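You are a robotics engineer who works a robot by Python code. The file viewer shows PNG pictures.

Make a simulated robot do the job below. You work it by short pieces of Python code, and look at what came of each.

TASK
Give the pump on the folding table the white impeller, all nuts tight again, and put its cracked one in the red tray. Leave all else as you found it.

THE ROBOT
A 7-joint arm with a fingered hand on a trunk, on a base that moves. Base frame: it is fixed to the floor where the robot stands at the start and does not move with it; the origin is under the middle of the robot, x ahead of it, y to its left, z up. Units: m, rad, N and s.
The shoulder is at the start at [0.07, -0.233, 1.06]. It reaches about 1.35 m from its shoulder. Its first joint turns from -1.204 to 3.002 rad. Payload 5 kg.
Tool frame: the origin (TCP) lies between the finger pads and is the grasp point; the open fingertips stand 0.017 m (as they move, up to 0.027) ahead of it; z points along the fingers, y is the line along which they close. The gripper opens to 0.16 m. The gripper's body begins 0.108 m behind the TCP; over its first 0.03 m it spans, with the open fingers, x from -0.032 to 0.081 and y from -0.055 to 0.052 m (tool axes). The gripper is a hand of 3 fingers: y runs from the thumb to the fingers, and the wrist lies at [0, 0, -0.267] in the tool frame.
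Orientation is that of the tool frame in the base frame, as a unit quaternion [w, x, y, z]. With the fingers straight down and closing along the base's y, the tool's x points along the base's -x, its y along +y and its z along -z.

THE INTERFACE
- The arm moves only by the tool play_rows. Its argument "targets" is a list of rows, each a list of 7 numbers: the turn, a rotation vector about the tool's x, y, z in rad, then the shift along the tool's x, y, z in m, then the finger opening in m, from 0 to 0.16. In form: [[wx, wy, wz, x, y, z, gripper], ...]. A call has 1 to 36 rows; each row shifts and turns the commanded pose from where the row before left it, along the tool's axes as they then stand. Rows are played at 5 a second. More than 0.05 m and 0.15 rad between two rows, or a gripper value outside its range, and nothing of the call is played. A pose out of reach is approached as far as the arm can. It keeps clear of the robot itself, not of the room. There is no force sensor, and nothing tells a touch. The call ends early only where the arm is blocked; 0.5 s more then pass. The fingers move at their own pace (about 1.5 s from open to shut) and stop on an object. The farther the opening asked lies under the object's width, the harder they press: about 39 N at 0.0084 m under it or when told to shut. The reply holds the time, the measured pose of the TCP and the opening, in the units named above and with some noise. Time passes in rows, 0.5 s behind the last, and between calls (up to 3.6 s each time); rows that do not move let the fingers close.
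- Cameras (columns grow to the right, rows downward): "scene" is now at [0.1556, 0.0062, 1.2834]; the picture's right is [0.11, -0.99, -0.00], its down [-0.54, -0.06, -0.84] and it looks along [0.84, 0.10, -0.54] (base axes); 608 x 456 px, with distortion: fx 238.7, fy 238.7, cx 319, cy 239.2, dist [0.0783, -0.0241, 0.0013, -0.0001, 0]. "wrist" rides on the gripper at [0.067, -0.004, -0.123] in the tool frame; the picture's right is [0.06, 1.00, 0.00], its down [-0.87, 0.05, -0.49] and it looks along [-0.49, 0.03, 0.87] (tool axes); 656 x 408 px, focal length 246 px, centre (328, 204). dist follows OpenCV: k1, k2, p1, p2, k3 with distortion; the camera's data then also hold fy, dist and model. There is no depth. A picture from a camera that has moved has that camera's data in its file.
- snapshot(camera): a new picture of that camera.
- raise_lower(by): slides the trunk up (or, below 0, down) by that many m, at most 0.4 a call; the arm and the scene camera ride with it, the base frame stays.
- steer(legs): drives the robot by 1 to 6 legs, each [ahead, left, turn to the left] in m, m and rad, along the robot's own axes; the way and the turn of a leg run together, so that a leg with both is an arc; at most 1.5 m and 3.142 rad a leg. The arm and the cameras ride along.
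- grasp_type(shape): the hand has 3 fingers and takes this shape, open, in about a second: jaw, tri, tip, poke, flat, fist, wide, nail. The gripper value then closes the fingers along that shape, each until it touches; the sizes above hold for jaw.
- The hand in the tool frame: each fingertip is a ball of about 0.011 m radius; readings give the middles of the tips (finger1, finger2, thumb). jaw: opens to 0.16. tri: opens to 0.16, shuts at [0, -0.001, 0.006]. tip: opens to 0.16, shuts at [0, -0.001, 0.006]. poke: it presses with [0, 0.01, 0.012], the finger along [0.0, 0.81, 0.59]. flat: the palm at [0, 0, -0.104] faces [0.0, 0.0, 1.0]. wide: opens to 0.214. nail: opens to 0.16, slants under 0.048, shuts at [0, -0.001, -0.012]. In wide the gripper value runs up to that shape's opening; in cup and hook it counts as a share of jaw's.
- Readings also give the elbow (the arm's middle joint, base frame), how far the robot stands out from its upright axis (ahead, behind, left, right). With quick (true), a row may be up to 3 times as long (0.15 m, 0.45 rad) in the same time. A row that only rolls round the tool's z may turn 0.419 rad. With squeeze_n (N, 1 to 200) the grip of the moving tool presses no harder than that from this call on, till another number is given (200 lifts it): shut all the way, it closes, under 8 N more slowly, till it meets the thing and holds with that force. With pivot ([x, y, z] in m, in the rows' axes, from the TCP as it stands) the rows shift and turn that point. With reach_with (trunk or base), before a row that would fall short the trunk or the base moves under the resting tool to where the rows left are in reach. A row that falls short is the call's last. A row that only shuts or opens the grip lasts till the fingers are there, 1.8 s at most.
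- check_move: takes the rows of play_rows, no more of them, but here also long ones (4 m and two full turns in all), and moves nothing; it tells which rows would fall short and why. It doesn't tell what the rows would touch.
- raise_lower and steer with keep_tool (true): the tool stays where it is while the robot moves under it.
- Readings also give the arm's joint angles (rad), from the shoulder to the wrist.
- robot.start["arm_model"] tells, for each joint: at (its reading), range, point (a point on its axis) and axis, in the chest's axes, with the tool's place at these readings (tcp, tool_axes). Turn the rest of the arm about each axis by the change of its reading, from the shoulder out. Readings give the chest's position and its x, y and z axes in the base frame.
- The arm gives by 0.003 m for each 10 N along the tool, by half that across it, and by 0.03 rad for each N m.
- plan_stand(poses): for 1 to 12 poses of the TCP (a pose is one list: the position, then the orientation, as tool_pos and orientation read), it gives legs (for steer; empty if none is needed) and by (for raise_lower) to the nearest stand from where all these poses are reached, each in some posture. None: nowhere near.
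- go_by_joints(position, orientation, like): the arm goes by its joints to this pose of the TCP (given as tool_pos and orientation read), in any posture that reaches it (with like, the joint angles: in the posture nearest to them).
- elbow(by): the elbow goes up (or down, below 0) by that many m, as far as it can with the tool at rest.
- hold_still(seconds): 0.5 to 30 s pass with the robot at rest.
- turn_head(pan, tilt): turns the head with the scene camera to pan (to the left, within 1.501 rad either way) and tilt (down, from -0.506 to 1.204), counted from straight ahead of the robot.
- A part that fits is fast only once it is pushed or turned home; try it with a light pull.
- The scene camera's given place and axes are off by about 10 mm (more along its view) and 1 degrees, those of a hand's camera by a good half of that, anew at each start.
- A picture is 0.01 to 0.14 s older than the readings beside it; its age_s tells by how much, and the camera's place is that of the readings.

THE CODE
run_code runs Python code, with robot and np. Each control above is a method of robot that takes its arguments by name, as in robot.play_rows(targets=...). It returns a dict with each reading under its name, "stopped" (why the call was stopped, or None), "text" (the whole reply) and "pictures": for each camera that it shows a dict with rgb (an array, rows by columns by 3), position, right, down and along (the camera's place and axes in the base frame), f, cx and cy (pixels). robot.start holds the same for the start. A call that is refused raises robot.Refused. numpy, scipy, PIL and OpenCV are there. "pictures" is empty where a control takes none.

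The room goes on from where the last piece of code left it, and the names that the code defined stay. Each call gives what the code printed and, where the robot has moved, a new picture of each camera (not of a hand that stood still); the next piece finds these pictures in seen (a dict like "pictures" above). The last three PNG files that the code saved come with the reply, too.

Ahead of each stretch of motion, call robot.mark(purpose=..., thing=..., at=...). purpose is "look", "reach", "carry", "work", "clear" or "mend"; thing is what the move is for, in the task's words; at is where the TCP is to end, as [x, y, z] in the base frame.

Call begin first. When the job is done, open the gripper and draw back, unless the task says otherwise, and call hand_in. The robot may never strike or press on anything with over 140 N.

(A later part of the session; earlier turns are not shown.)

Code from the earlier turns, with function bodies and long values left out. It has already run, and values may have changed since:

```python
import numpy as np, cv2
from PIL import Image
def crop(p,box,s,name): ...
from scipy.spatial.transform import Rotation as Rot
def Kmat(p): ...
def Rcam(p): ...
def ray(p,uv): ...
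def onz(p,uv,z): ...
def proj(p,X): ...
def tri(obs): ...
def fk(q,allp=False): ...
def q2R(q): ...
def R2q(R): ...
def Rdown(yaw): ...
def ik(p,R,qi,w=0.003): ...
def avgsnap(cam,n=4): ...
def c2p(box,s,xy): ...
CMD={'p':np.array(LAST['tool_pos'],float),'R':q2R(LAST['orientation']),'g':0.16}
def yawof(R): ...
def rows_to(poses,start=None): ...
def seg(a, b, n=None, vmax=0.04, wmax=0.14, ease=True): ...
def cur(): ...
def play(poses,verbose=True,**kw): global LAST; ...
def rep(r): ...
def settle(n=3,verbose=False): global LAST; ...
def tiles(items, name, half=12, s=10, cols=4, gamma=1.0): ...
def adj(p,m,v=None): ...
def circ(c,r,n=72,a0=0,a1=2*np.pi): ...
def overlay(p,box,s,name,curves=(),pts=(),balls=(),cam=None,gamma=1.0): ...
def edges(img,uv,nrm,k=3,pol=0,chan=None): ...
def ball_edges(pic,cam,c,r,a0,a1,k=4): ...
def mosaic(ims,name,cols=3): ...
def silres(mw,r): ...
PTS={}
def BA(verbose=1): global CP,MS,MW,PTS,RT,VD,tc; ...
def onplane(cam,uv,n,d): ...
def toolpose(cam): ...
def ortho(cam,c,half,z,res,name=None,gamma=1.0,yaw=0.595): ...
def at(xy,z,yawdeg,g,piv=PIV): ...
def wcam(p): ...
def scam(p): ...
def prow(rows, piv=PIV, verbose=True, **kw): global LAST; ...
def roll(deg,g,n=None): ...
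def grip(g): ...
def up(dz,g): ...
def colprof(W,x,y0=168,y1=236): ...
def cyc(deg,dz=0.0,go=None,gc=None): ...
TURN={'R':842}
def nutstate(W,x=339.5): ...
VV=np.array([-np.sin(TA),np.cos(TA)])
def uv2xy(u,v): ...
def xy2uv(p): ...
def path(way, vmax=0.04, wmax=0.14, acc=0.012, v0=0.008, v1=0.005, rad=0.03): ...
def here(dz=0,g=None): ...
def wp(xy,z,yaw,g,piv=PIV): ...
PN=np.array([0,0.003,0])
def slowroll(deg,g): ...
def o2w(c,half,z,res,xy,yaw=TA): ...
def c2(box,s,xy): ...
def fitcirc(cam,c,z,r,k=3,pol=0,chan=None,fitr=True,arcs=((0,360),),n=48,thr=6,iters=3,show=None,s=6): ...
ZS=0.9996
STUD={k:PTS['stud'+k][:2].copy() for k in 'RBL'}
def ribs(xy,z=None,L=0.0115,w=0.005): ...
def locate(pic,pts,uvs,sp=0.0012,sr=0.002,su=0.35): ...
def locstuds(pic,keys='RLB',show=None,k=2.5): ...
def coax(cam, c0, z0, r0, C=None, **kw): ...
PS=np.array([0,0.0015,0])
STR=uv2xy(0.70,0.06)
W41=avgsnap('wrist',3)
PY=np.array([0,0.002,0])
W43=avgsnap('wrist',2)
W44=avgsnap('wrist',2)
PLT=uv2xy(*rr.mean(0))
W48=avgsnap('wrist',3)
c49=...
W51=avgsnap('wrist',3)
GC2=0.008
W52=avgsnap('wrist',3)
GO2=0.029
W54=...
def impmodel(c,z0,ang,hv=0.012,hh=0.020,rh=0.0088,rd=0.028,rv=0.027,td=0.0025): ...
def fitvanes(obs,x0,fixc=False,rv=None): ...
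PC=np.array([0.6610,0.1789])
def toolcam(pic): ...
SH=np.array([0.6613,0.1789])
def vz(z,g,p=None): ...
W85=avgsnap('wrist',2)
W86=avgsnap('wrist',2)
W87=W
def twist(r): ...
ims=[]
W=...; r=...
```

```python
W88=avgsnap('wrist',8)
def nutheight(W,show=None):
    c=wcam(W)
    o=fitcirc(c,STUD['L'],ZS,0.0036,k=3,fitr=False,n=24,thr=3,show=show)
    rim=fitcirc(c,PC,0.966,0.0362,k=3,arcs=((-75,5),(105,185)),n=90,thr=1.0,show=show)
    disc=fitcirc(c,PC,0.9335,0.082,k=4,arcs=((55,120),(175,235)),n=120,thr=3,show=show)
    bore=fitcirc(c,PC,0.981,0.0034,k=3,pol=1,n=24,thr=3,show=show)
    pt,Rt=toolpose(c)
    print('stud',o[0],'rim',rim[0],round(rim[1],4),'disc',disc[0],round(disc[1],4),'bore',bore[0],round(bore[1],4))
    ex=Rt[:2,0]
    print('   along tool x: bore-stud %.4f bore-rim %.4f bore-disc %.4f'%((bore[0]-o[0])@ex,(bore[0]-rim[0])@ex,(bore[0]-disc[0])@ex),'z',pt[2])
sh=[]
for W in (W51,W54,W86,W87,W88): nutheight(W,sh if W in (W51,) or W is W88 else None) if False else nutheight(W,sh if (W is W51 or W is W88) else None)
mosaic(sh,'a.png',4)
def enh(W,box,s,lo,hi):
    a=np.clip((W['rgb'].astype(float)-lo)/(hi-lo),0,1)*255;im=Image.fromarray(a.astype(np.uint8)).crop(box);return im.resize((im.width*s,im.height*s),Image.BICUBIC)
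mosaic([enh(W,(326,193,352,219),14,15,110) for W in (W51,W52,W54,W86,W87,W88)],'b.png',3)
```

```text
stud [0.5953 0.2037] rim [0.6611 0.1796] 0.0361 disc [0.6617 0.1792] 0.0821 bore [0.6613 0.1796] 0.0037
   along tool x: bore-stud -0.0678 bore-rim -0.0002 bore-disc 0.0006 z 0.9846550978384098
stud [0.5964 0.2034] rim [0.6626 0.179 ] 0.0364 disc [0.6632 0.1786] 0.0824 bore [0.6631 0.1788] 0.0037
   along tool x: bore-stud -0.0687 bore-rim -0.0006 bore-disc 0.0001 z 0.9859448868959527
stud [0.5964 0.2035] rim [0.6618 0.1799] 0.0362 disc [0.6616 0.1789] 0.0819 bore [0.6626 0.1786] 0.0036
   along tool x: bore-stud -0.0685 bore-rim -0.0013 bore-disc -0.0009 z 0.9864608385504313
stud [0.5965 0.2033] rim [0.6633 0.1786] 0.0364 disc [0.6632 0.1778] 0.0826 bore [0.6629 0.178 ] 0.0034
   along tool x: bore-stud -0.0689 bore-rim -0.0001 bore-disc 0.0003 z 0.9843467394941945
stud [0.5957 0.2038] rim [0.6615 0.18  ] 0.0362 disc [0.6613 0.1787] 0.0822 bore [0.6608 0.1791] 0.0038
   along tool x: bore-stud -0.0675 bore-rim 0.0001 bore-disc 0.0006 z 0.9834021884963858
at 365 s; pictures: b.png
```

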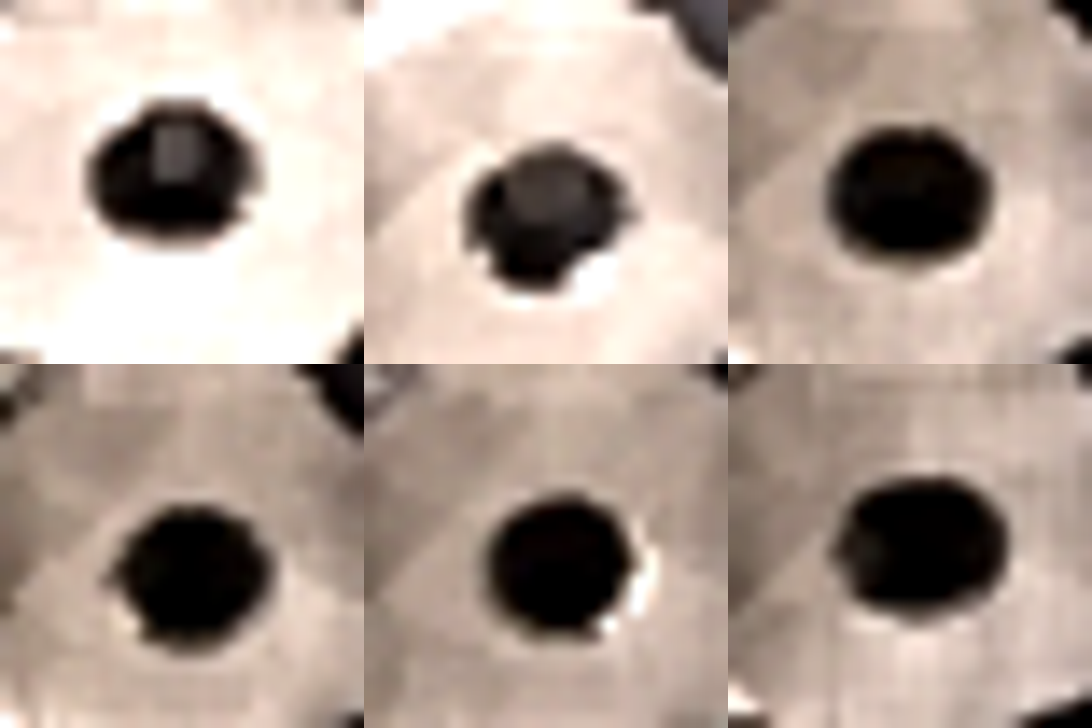

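```python
r=prow(grip(GO2)+up(0.0012,GO2)+roll(168,GO2)+up(0.0,GO2)+grip(GC2),piv=PN,squeeze_n=25)
ims=[overlay(avgsnap('wrist',2),(300,160,380,240),5,None,gamma=0.7)];print(twist(r))
for dg,n in ((40,4),(40,4),(40,4),(44,4)):
    r=prow(roll(-dg,GC2,n),piv=PN);TURN['I']+=dg;tw=twist(r);print(TURN['I'],tw)
    W=avgsnap('wrist',2);ims.append(overlay(W,(300,160,380,240),5,None,gamma=0.7))
    if r['stopped'] or np.mean(tw)>6: break
W89=W
mosaic(ims,'a.png',3)
```

```text
t 369.3 pos [0.6635, 0.181, 0.9857] yaw 133.0 err mm [ 0.8  0.9 -1.4] rot mrad [ 2. -5. -1.] w 0.016 q [2.532, 0.456, -2.11, 2.161, -1.047, 0.66, -0.073] tips [[0.0154, 0.0164, 0.0061], [-0.0151, 0.0177, 0.006], [0.0004, -0.0192, 0.0036]]
(np.float64(-0.5), np.float64(-3.9))
t 370.6 pos [0.6641, 0.1779, 0.9858] yaw 92.8 err mm [ 0.6 -0.3 -1.3] rot mrad [ 0. -3. -3.] w 0.0156 q [2.498, 0.476, -2.066, 2.159, -1.1, 0.654, 0.609] tips [[0.0141, 0.0159, 0.0053], [-0.0147, 0.0187, 0.006], [-0.0004, -0.0168, 0.0034]]
1160 (np.float64(-2.8), np.float64(-3.8))
t 371.7 pos [0.6629, 0.1751, 0.986] yaw 53.4 err mm [ 0.  -1.1 -1.1] rot mrad [-2. -5.  7.] w 0.0145 q [2.468, 0.489, -2.021, 2.161, -1.147, 0.646, 1.295] tips [[0.0151, 0.0149, 0.0053], [-0.0146, 0.0191, 0.0069], [-0.0004, -0.0168, 0.0034]]
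1200 (np.float64(6.7), np.float64(7.3))
at 372 s; pictures: scene, wrist, a.png
```

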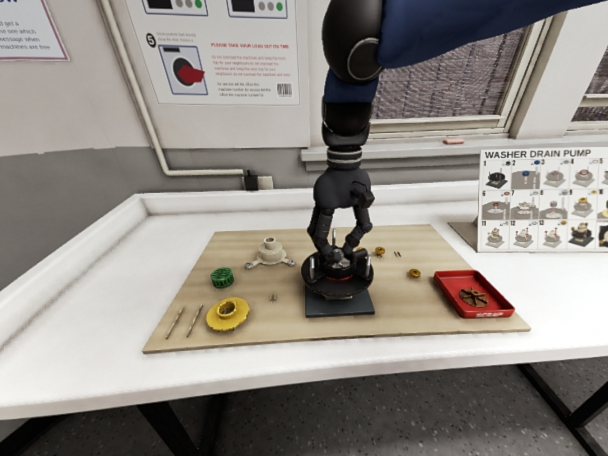

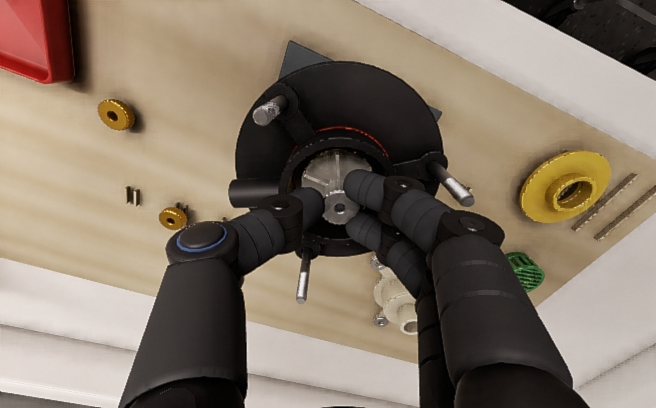

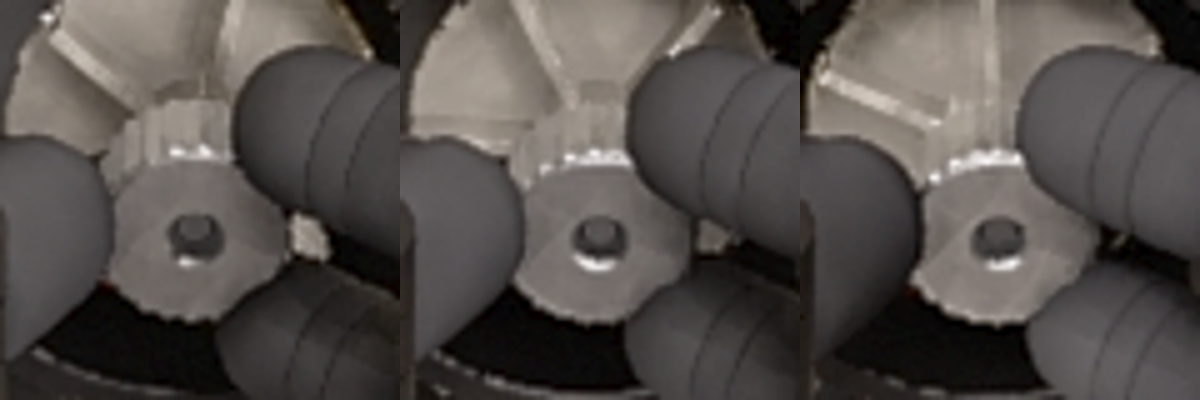

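```python
r=prow(roll(-20,GC2,4),piv=PN);TURN['I']+=20;print(twist(r))
W90=avgsnap('wrist',3)
mosaic([overlay(W,(300,160,380,240),7,None,gamma=0.7) for W in (W89,W90)],'a.png',2)
```

```text
t 372.9 pos [0.6586, 0.1739, 0.9865] yaw 33.4 err mm [-3.5 -1.6 -0.6] rot mrad [2. 1. 6.] w 0.0135 q [2.449, 0.501, -1.993, 2.164, -1.169, 0.642, 1.644] tips [[0.0139, 0.0122, 0.0055], [-0.0152, 0.0201, 0.0079], [-0.0004, -0.0168, 0.0034]]
(np.float64(6.2), np.float64(5.9))
at 373 s; pictures: scene, wrist, a.png
```

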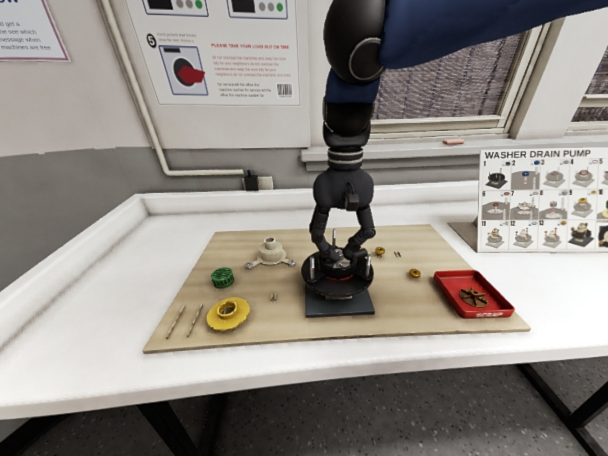

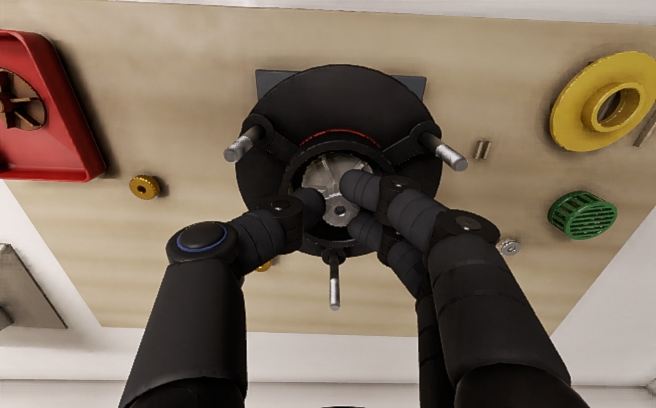

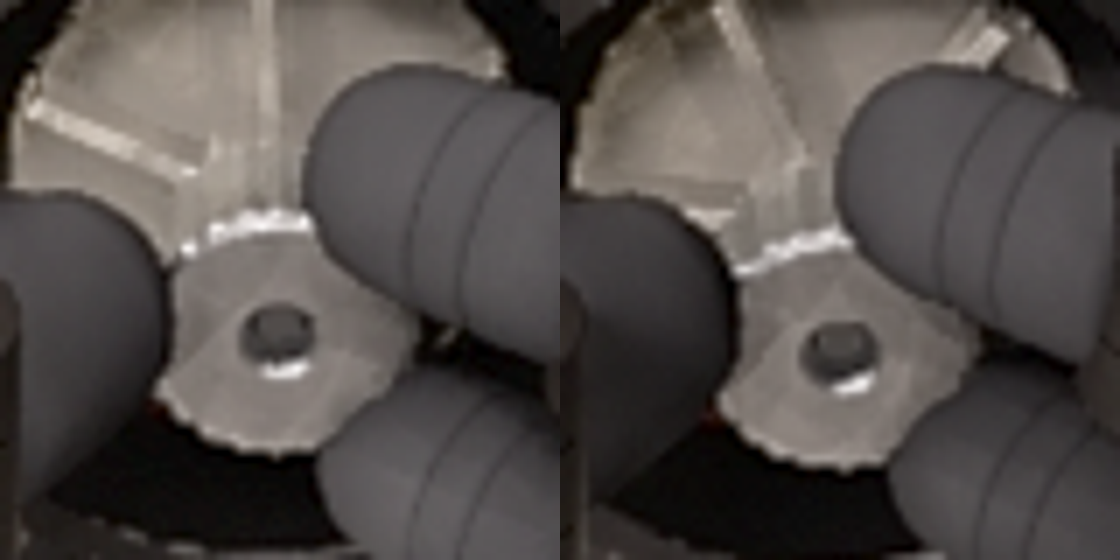

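```python
sh=[];o=fitcirc(wcam(W48),PLT+0.005*VV,0.891,0.0159,k=6,pol=1,show=sh);print(o,xy2uv(o[0]))
o2=fitcirc(c49,o[0],0.891,0.0159,k=4,pol=1,show=sh);print(o2)
PL2=o[0]
robot.mark(purpose='clear',thing='impeller nut',at=[*map(float,SH),1.04])
r=prow(grip(GO2))
robot.mark(purpose='reach',thing='yellow plate',at=[*map(float,PL2),0.898])
P=path([here(),here(0.055,0.034),wp(PL2,1.04,33,0.048,PY),wp(PL2,0.912,33,0.048,PY)],v0=0.01,acc=0.012,v1=0.006,rad=0.03)
r=play(P)
W91=avgsnap('wrist',3);c=wcam(W91);pt,Rt=toolpose(c);print(pt)
o=fitcirc(c,PL2,0.891,0.0159,k=4,pol=1,show=sh);x=Rt.T@(np.r_[o[0],0.891]-pt);print(o,x)
o3=fitcirc(c,PL2,0.879,0.042,k=4,arcs=((140,290),(-10,60)),show=sh);print(o3)
mosaic(sh,'a.png',2)
S91=avgsnap('scene',4);crop(S91,(295,220,385,305),10,'b.png')
```

```text
(array([0.4765, 0.3429]), np.float64(0.015989016850544924), 48, 0.00014552655912814655) [0.5868 0.0169]
(array([0.4781, 0.3407]), np.float64(0.015806133413876038), 48, 9.67543039746381e-05)
t 374.1 pos [0.6627, 0.1764, 0.9863] yaw 33.0 err mm [ 0.6  0.9 -0.8] rot mrad [ 2.  1. -0.] w 0.0304 q [2.449, 0.501, -1.993, 2.161, -1.171, 0.641, 1.648] tips [[0.0145, 0.0266, 0.0066], [-0.0144, 0.0247, 0.0056], [0.0001, -0.0258, 0.0048]]
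t 377.3 pos [0.4773, 0.3424, 0.9122] yaw 33.0 err mm [-0.3  1.1  0.2] rot mrad [ 0.  0. -0.] w 0.0473 q [2.29, 0.087, -1.834, 2.056, -1.049, 0.536, 2.039] tips [[0.0149, 0.034, 0.0061], [-0.0151, 0.0344, 0.0063], [-0.0005, -0.0357, 0.0046]]
[0.4803 0.3431 0.9101]
(array([0.4791, 0.3405]), np.float64(0.015912488079789806), 47, 0.0001668353437338753) [ 0.0025 -0.0015  0.0191]
(array([0.4788, 0.3405]), np.float64(0.041735554382083685), 28, 0.0001511434236535214)
at 377 s; pictures: scene, wrist, a.png, b.png
```

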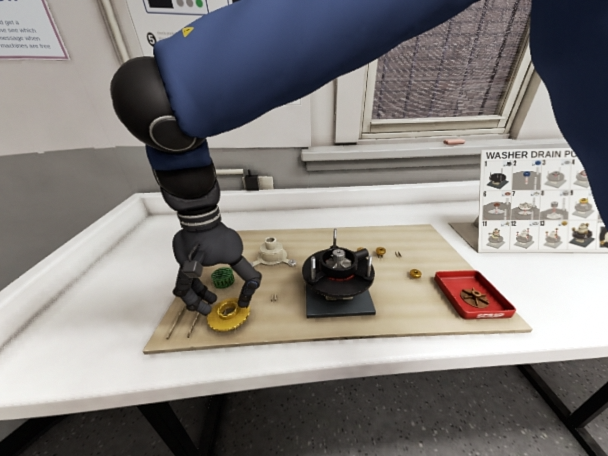

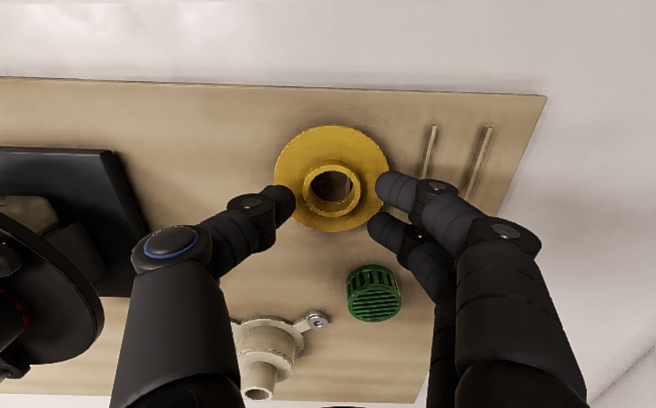

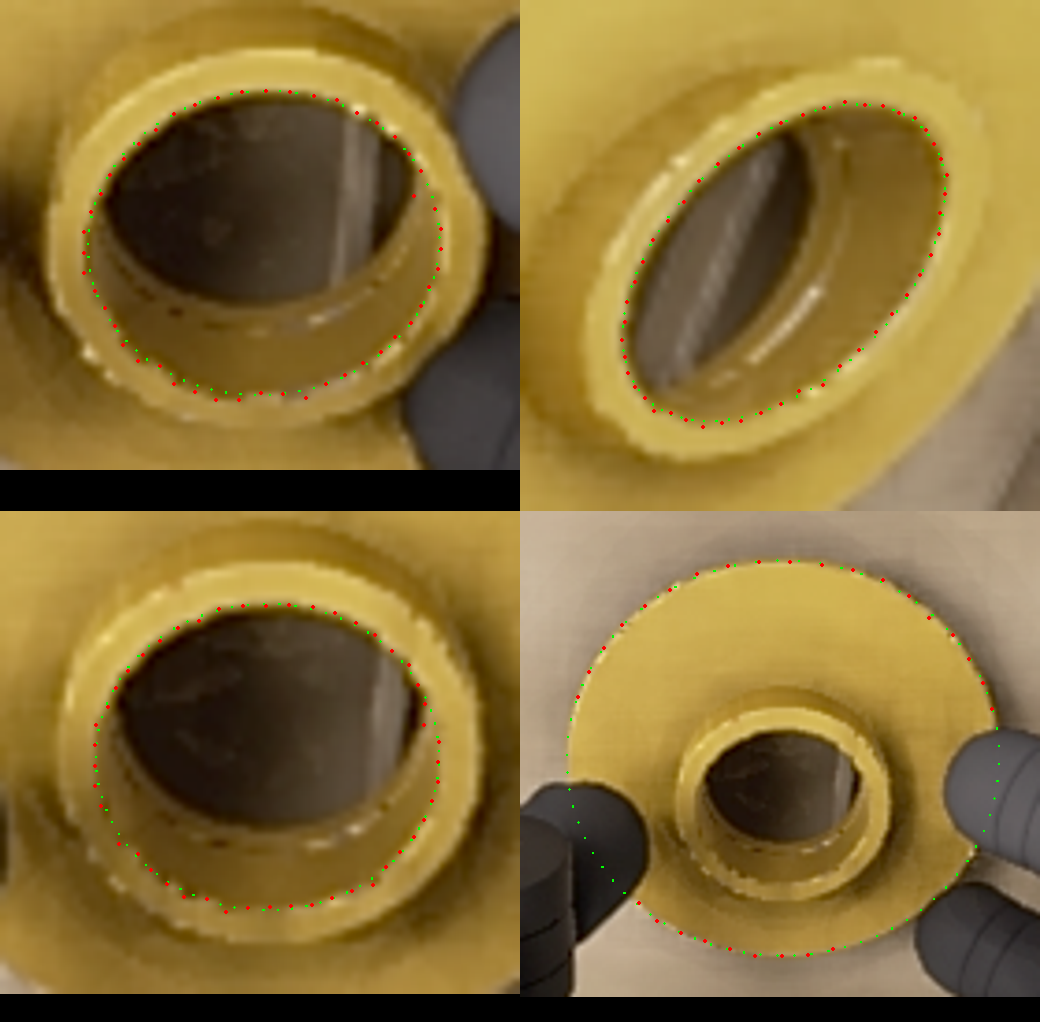

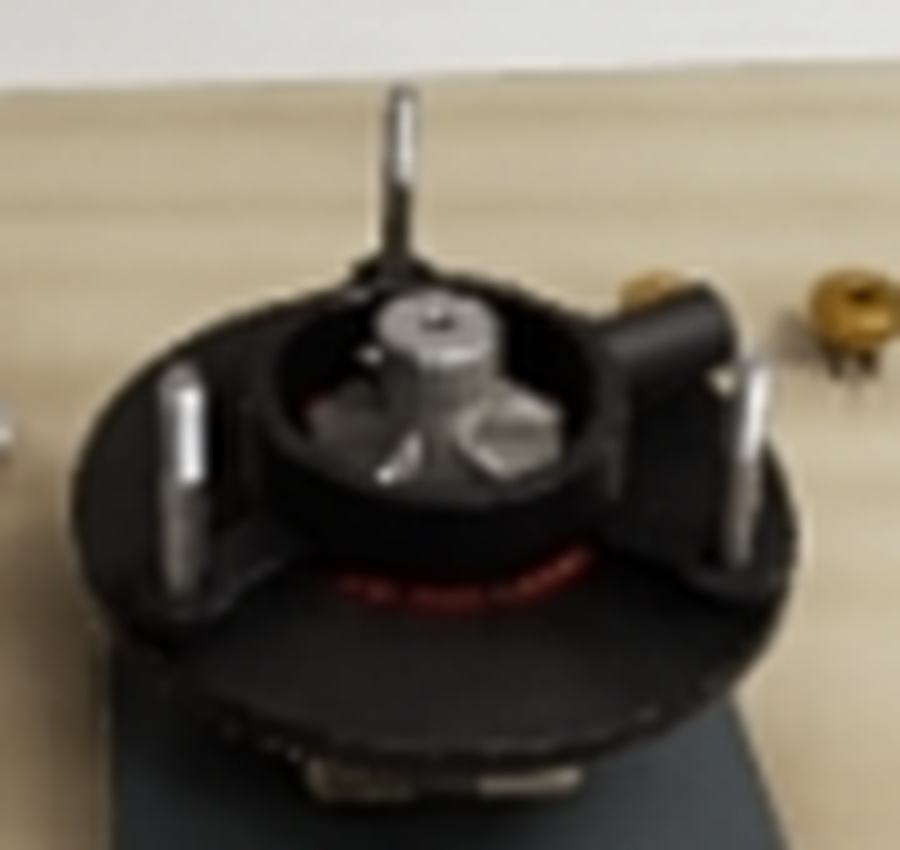

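```python
r=prow([[0,0,0,0.0017,-0.0033,0.006,0.046],[0,0,0,0,0,0.005,0.044],[0,0,0,0,0,0.0025,0.043]]+grip(0.022),squeeze_n=8)
W92=avgsnap('wrist',2)
robot.mark(purpose='carry',thing='yellow plate',at=[*map(float,SH),0.99])
P=path([here(),here(0.15),wp(SH,1.048,29,0.022,PY),wp(SH,1.012,29,0.022,PY)],vmax=0.036,v0=0.006,acc=0.008,v1=0.005,rad=0.03)
print(len(P),[np.r_[xy2uv(p[0]),p[0][2]].round(3).tolist() for p in P])
r=play(P)
W93=avgsnap('wrist',4);S93=avgsnap('scene',4)
sh=[]
for W in (W44,W92,W93):
    t=toolcam(W);print(fitcirc(t,(0,-0.002),-0.007,0.0159,k=3,pol=1,n=36,thr=3,show=sh if W is W93 else None),fitcirc(t,(0,-0.002),-0.019,0.042,k=4,arcs=((-45,60),(140,200)),n=72,thr=3,show=sh if W is W93 else None))
c=wcam(W93)
tiles([(W93,proj(c,PTS['stud'+k])[0],k) for k in 'RLB'],'b.png',half=12,s=11,cols=3)
mosaic([overlay(W93,(260,110,420,260),3.4,None,gamma=0.7),overlay(S93,(300,220,375,295),7,None)]+sh,'a.png',2)
```

```text
t 379.8 pos [0.4787, 0.3381, 0.8967] yaw 33.0 err mm [ 0.8  0.5 -1.8] rot mrad [ 0.  0. -0.] w 0.0309 q [2.279, 0.089, -1.85, 2.073, -1.033, 0.511, 2.049] tips [[0.0146, 0.0251, 0.0056], [-0.0152, 0.0264, 0.0065], [0.0001, -0.0264, 0.0045]]
16 [[0.585, 0.012, 0.904], [0.585, 0.012, 0.918], [0.585, 0.012, 0.939], [0.585, 0.012, 0.968], [0.585, 0.012, 1.002], [0.586, 0.008, 1.036], [0.594, -0.021, 1.048], [0.603, -0.055, 1.048], [0.611, -0.088, 1.048], [0.62, -0.121, 1.048], [0.629, -0.155, 1.048], [0.638, -0.188, 1.048], [0.645, -0.214, 1.045], [0.648, -0.225, 1.029], [0.648, -0.225, 1.017], [0.648, -0.225, 1.012]]
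t 383.5 pos [0.6632, 0.1761, 1.0123] yaw 29.1 err mm [ 0.9 -1.1  0.3] rot mrad [-0. -6.  1.] w 0.0301 q [2.477, 0.497, -1.981, 2.136, -1.197, 0.681, 1.691] tips [[0.0146, 0.0251, 0.0056], [-0.0159, 0.0252, 0.0055], [-0.0005, -0.028, 0.0053]]
(array([ 0.0006, -0.0011]), np.float64(0.01582315306583053), 36, 0.00012638463856252946) (array([ 0.0009, -0.0012]), np.float64(0.04212554077081754), 33, 0.00012124964973785068)
(array([-0.0007, -0.0016]), np.float64(0.0162083065500543), 33, 0.00017503241824266824) (array([ 0.0001, -0.0019]), np.float64(0.04197747434371966), 33, 0.00024699132075689523)
(array([-0.0001, -0.0014]), np.float64(0.01587693397110739), 35, 7.780782104436709e-05) (array([ 0.0005, -0.0016]), np.float64(0.0421529384004851), 33, 0.00015857582078705745)
at 383 s; pictures: scene, wrist, b.png, a.png
```

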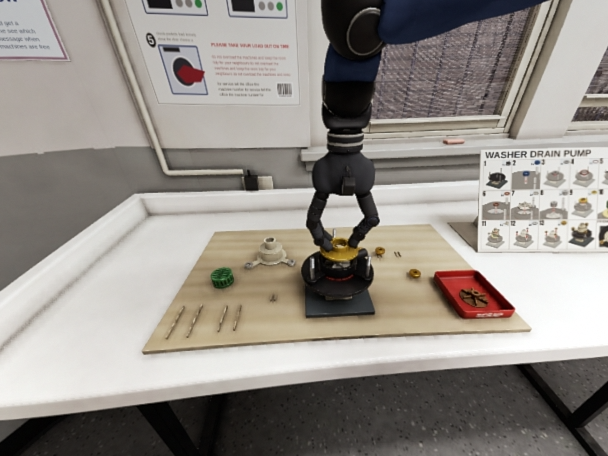

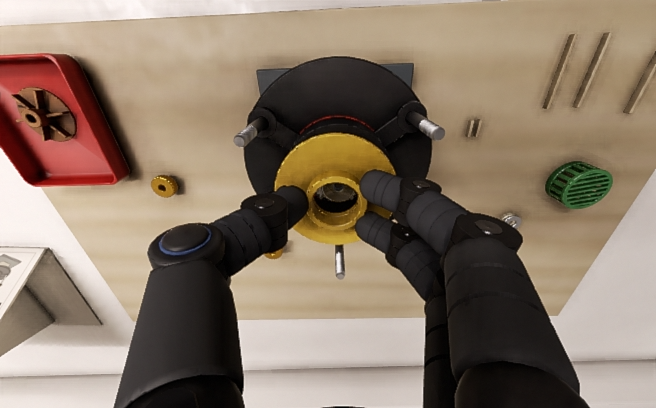

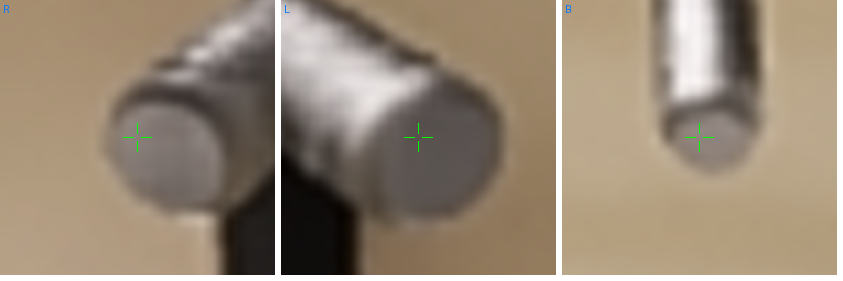

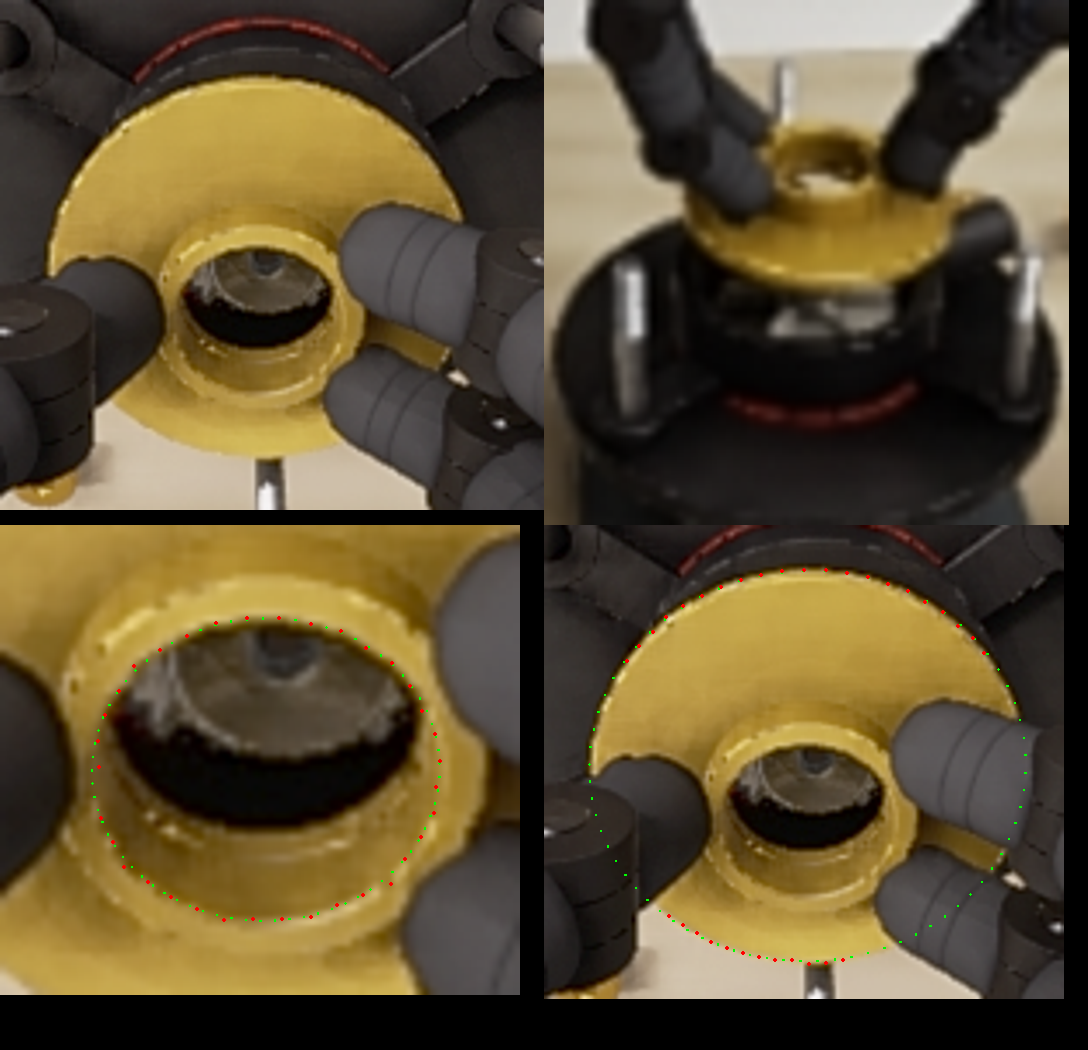

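```python
def locby(W,offs):
    c=wcam(W);ks=list(offs);X=np.array([PTS['stud'+k] for k in ks])
    cc,v,e=locate(W,X,proj(c,X)+np.array([offs[k] for k in ks]));pt,Rt=toolpose(cc);print('loc',(v*1e3).round(1),e.round(1).tolist(),pt,Rt[:,2]);return cc,pt,Rt
c93,pt,Rt=locby(W93,{'R':(2.3,1.6),'L':(2.0,1.3),'B':(1.2,.3)})
print(fitcirc(c93,PC,0.9657,0.042,k=2,arcs=((165,255),),fitr=False,thr=1.5),fitcirc(c93,PC,0.981,0.0128,k=2,arcs=((-20,80),),fitr=False,thr=2))
HC=np.array([0.6611,0.1790])
q=pt+Rt@np.array([0.0003,0.0015,0.028]);d=HC-q[:2];print(q,d)
p0=CMD['p']+np.r_[d,0];R0=CMD['R'].copy()
r=play([vz(z,0.022) for z in (1.008,1.003,0.999,0.996,0.993,0.991,0.9895,0.9885)])
W94=avgsnap('wrist',3);print(toolpose(wcam(W94))[0]);S94=avgsnap('scene',4)
mosaic([overlay(W,(260,120,420,270),3.4,None,gamma=0.7) for W in (W44,W94)]+[overlay(S94,(300,220,375,295),7,None)],'a.png',2)
```

```text
loc [-0.1 -1.4  0.   0.1 -0.7 -0.1] [[0.0, -0.3], [-0.2, 0.0], [0.3, 0.3]] [0.6642 0.177  1.0102] [ 0.006   0.0011 -1.    ]
(array([0.6621, 0.1792]), 0.042, 12, 0.00016791852230442147) (array([0.6605, 0.1787]), 0.0128, 13, 9.983868373822542e-05)
[0.6634 0.1782 0.9822] [-0.0023  0.0008]
t 385.5 pos [0.6605, 0.1772, 0.9892] yaw 28.7 err mm [ 0.5 -0.7  0.7] rot mrad [ 1. -4. -5.] w 0.0302 q [2.45, 0.496, -1.99, 2.159, -1.173, 0.644, 1.726] tips [[0.0146, 0.0251, 0.0056], [-0.0159, 0.0252, 0.0055], [-0.0005, -0.0268, 0.0051]]
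[0.661  0.1781 0.9879]
at 385 s; pictures: scene, wrist, a.png
```

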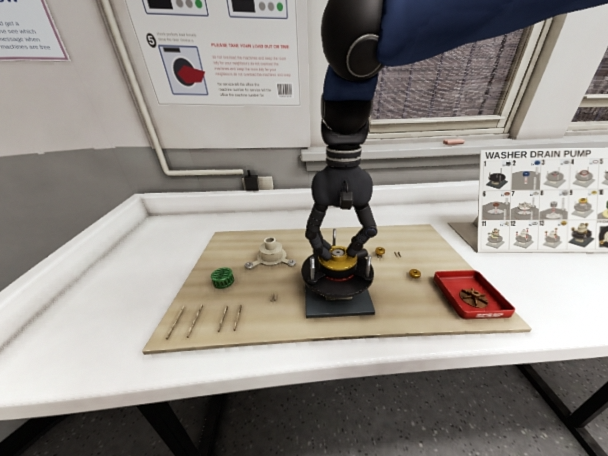

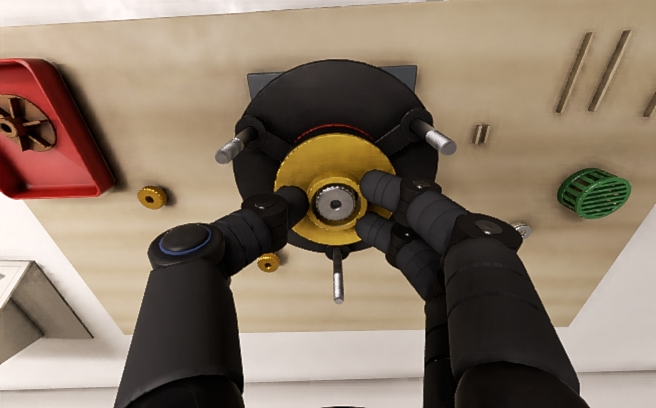

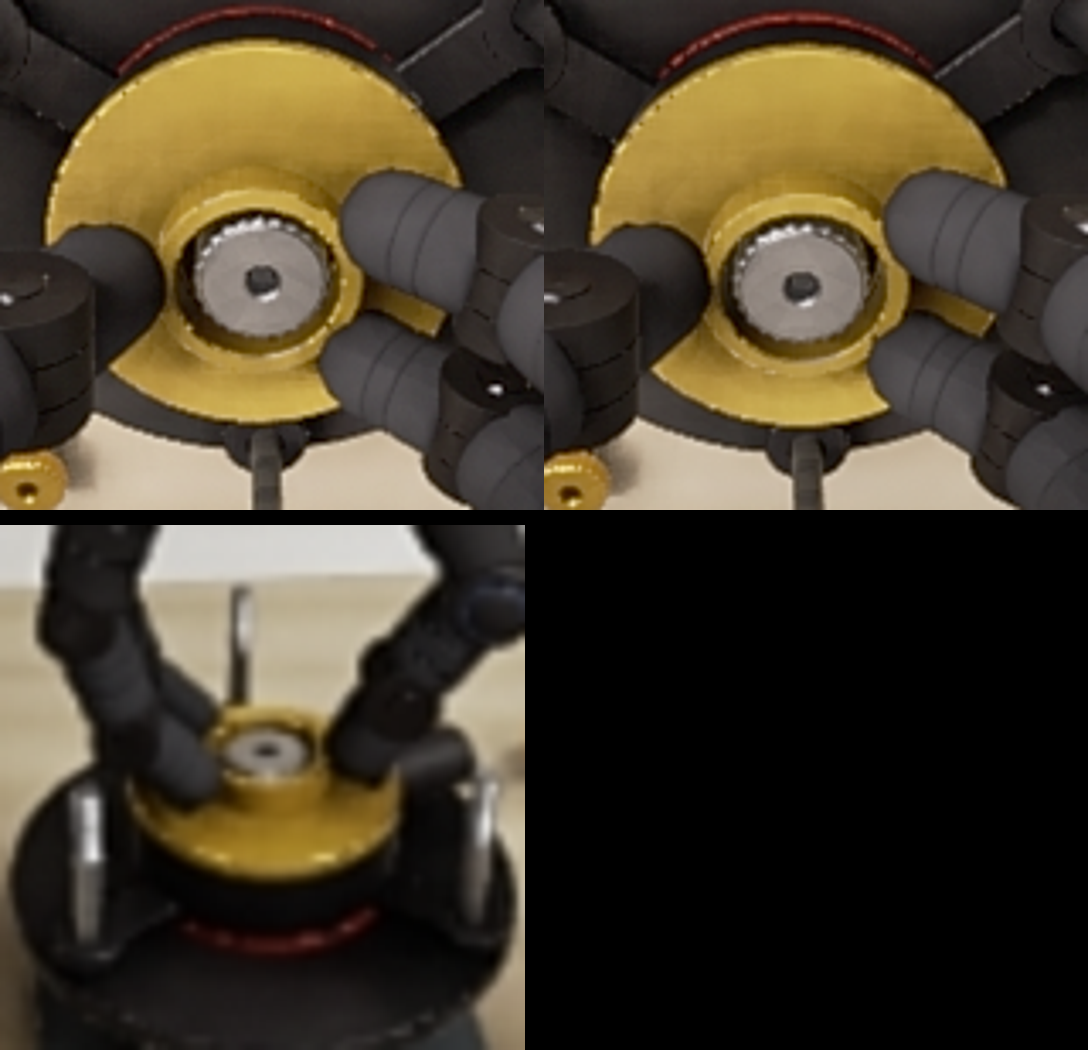

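```python
robot.mark(purpose='clear',thing='yellow plate',at=[*map(float,HC),1.04])
r=play([vz(0.990,0.022),vz(0.990,0.043)])
W95=avgsnap('wrist',3)
sh=[];o=fitcirc(wcam(W41),STR,0.8895,0.0245,k=4,arcs=((-80,140),),show=sh);print(o,xy2uv(o[0]));ST2=o[0]
robot.mark(purpose='reach',thing='green strainer',at=[*map(float,ST2),0.888])
P=path([here(),here(0.052,0.05),wp(ST2,1.04,33,0.062,PS),wp(ST2,0.915,33,0.062,PS)],v0=0.008,acc=0.012,v1=0.006,rad=0.03)
r=play(P)
W96=avgsnap('wrist',3);c=wcam(W96);pt,Rt=toolpose(c);print(pt)
o=fitcirc(c,ST2,0.8895,0.0245,k=4,arcs=((-80,140),),show=sh);x=Rt.T@(np.r_[o[0],0.8895]-pt);print(o,x)
S96=avgsnap('scene',4)
mosaic([overlay(W,(260,120,420,270),3.4,None,gamma=0.7) for W in (W43,W95)]+[overlay(S96,(300,220,375,295),7,None)]+sh[1:],'a.png',2)
```

```text
t 387.2 pos [0.6608, 0.177, 0.9891] yaw 28.7 err mm [ 0.8 -0.9 -0.9] rot mrad [ 3. -3. -5.] w 0.0452 q [2.45, 0.497, -1.99, 2.159, -1.173, 0.644, 1.726] tips [[0.0146, 0.0305, 0.0061], [-0.0151, 0.0318, 0.0065], [-0.0002, -0.0338, 0.0034]]
(array([0.5484, 0.4427]), np.float64(0.02470456565744154), 29, 0.00017755479073057814) [0.7023 0.0592]
t 390.8 pos [0.5506, 0.4407, 0.9132] yaw 32.5 err mm [ 1.4 -0.7 -1.8] rot mrad [ 2. -8. -8.] w 0.0605 q [2.258, 0.003, -1.939, 1.768, -1.075, 0.593, 1.817] tips [[0.0152, 0.0416, 0.0054], [-0.0148, 0.0409, 0.0066], [-0.0008, -0.0421, 0.0055]]
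[0.5522 0.4424 0.9117]
(array([0.5468, 0.4437]), np.float64(0.024738404091519034), 29, 0.00016072399384742947) [0.004  0.004  0.0222]
at 391 s; pictures: scene, wrist, a.png
```

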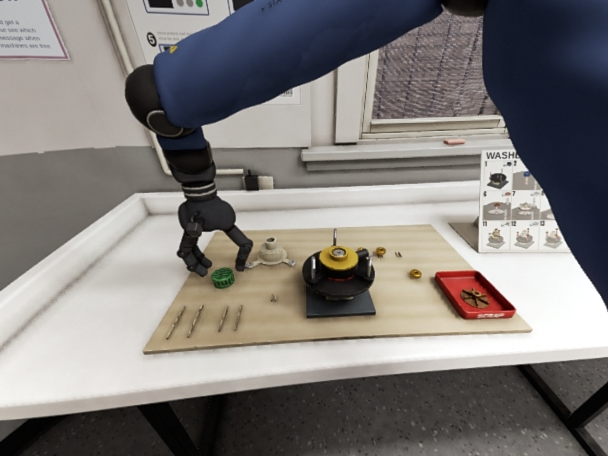

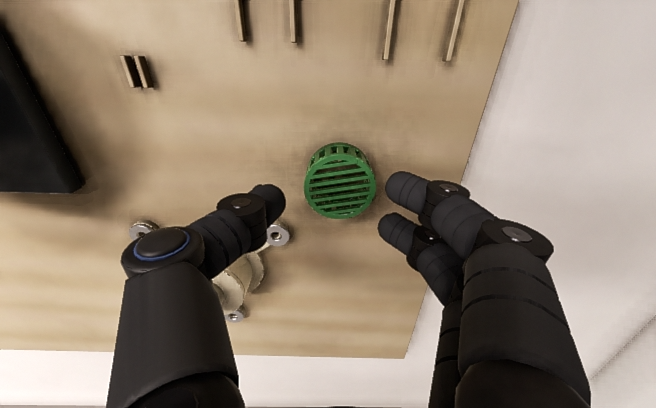

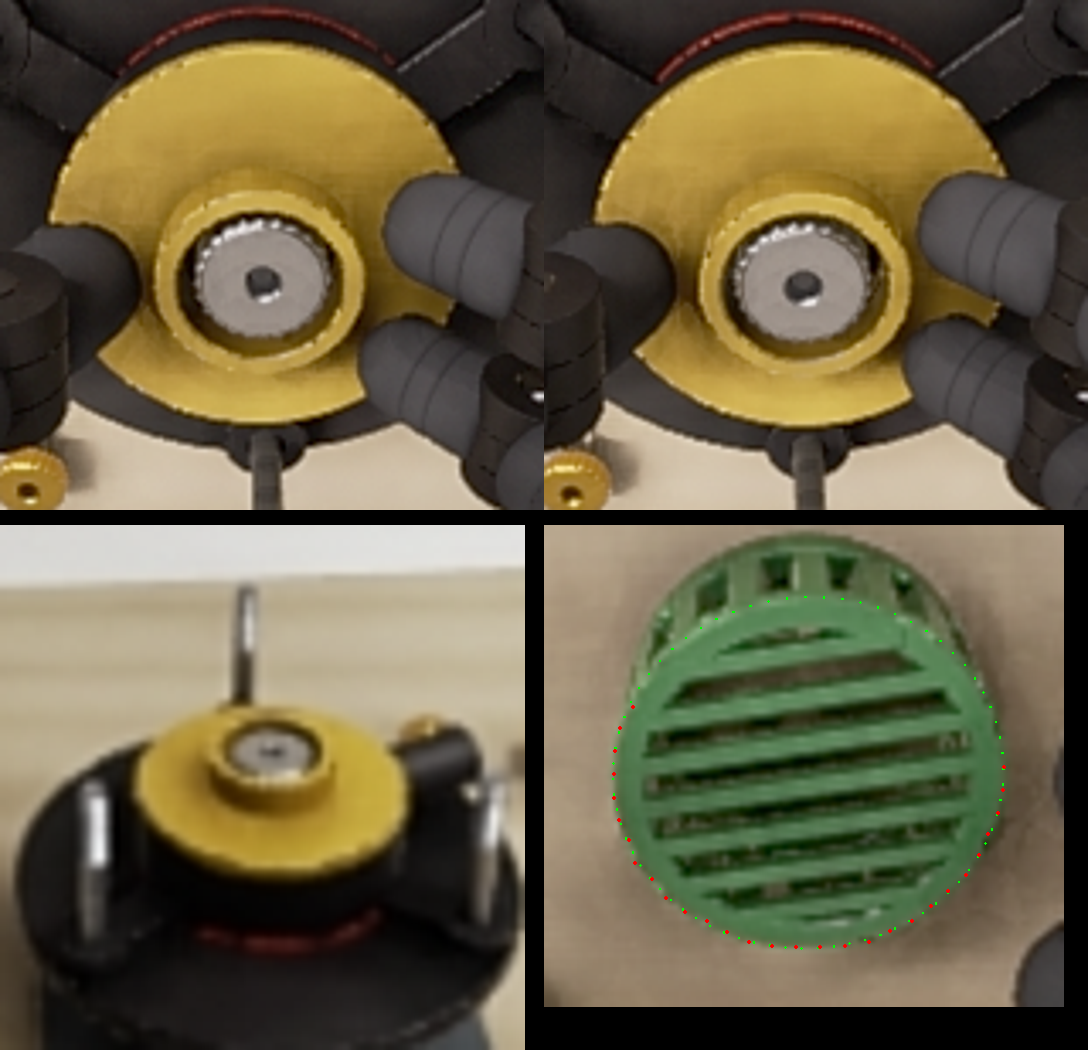

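```python
import inspect
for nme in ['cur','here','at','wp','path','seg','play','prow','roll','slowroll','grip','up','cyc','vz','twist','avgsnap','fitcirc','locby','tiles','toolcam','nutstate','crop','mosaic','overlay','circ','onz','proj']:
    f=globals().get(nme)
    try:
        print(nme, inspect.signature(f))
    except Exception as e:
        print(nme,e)
print(CMD)
W=avgsnap('wrist',3)
print(type(W), W.keys() if isinstance(W,dict) else None)
from PIL import Image
Image.fromarray(np.asarray(W['rgb']).astype(np.uint8)).resize((1312,816),Image.LANCZOS).save('a.png')
S=robot.snapshot(camera='scene')
Image.fromarray(S['pictures']['scene']['rgb']).resize((1216,912),Image.LANCZOS).save('b.png')
print(S['text'])
```

```text
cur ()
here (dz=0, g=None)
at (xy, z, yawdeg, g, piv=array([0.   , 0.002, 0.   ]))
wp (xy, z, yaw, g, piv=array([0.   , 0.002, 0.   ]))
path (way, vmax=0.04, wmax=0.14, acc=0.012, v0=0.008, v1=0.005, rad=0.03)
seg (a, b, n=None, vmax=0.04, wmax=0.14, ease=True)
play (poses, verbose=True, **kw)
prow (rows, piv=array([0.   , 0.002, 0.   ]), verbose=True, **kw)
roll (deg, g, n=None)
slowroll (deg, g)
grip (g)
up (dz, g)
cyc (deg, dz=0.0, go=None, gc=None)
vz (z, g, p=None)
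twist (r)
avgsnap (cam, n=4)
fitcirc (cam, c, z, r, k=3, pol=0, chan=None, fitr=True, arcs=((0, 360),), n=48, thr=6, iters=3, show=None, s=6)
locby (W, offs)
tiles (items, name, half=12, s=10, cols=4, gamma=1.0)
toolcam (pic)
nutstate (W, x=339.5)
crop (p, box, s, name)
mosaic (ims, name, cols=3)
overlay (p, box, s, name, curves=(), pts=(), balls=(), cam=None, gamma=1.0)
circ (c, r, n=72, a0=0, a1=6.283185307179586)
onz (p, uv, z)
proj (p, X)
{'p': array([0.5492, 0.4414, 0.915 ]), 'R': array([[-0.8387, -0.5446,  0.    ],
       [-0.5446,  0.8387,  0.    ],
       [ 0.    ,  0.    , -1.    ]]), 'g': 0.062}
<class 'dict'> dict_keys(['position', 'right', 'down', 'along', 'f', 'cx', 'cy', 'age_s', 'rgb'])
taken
at 391 s; pictures: a.png, b.png
```

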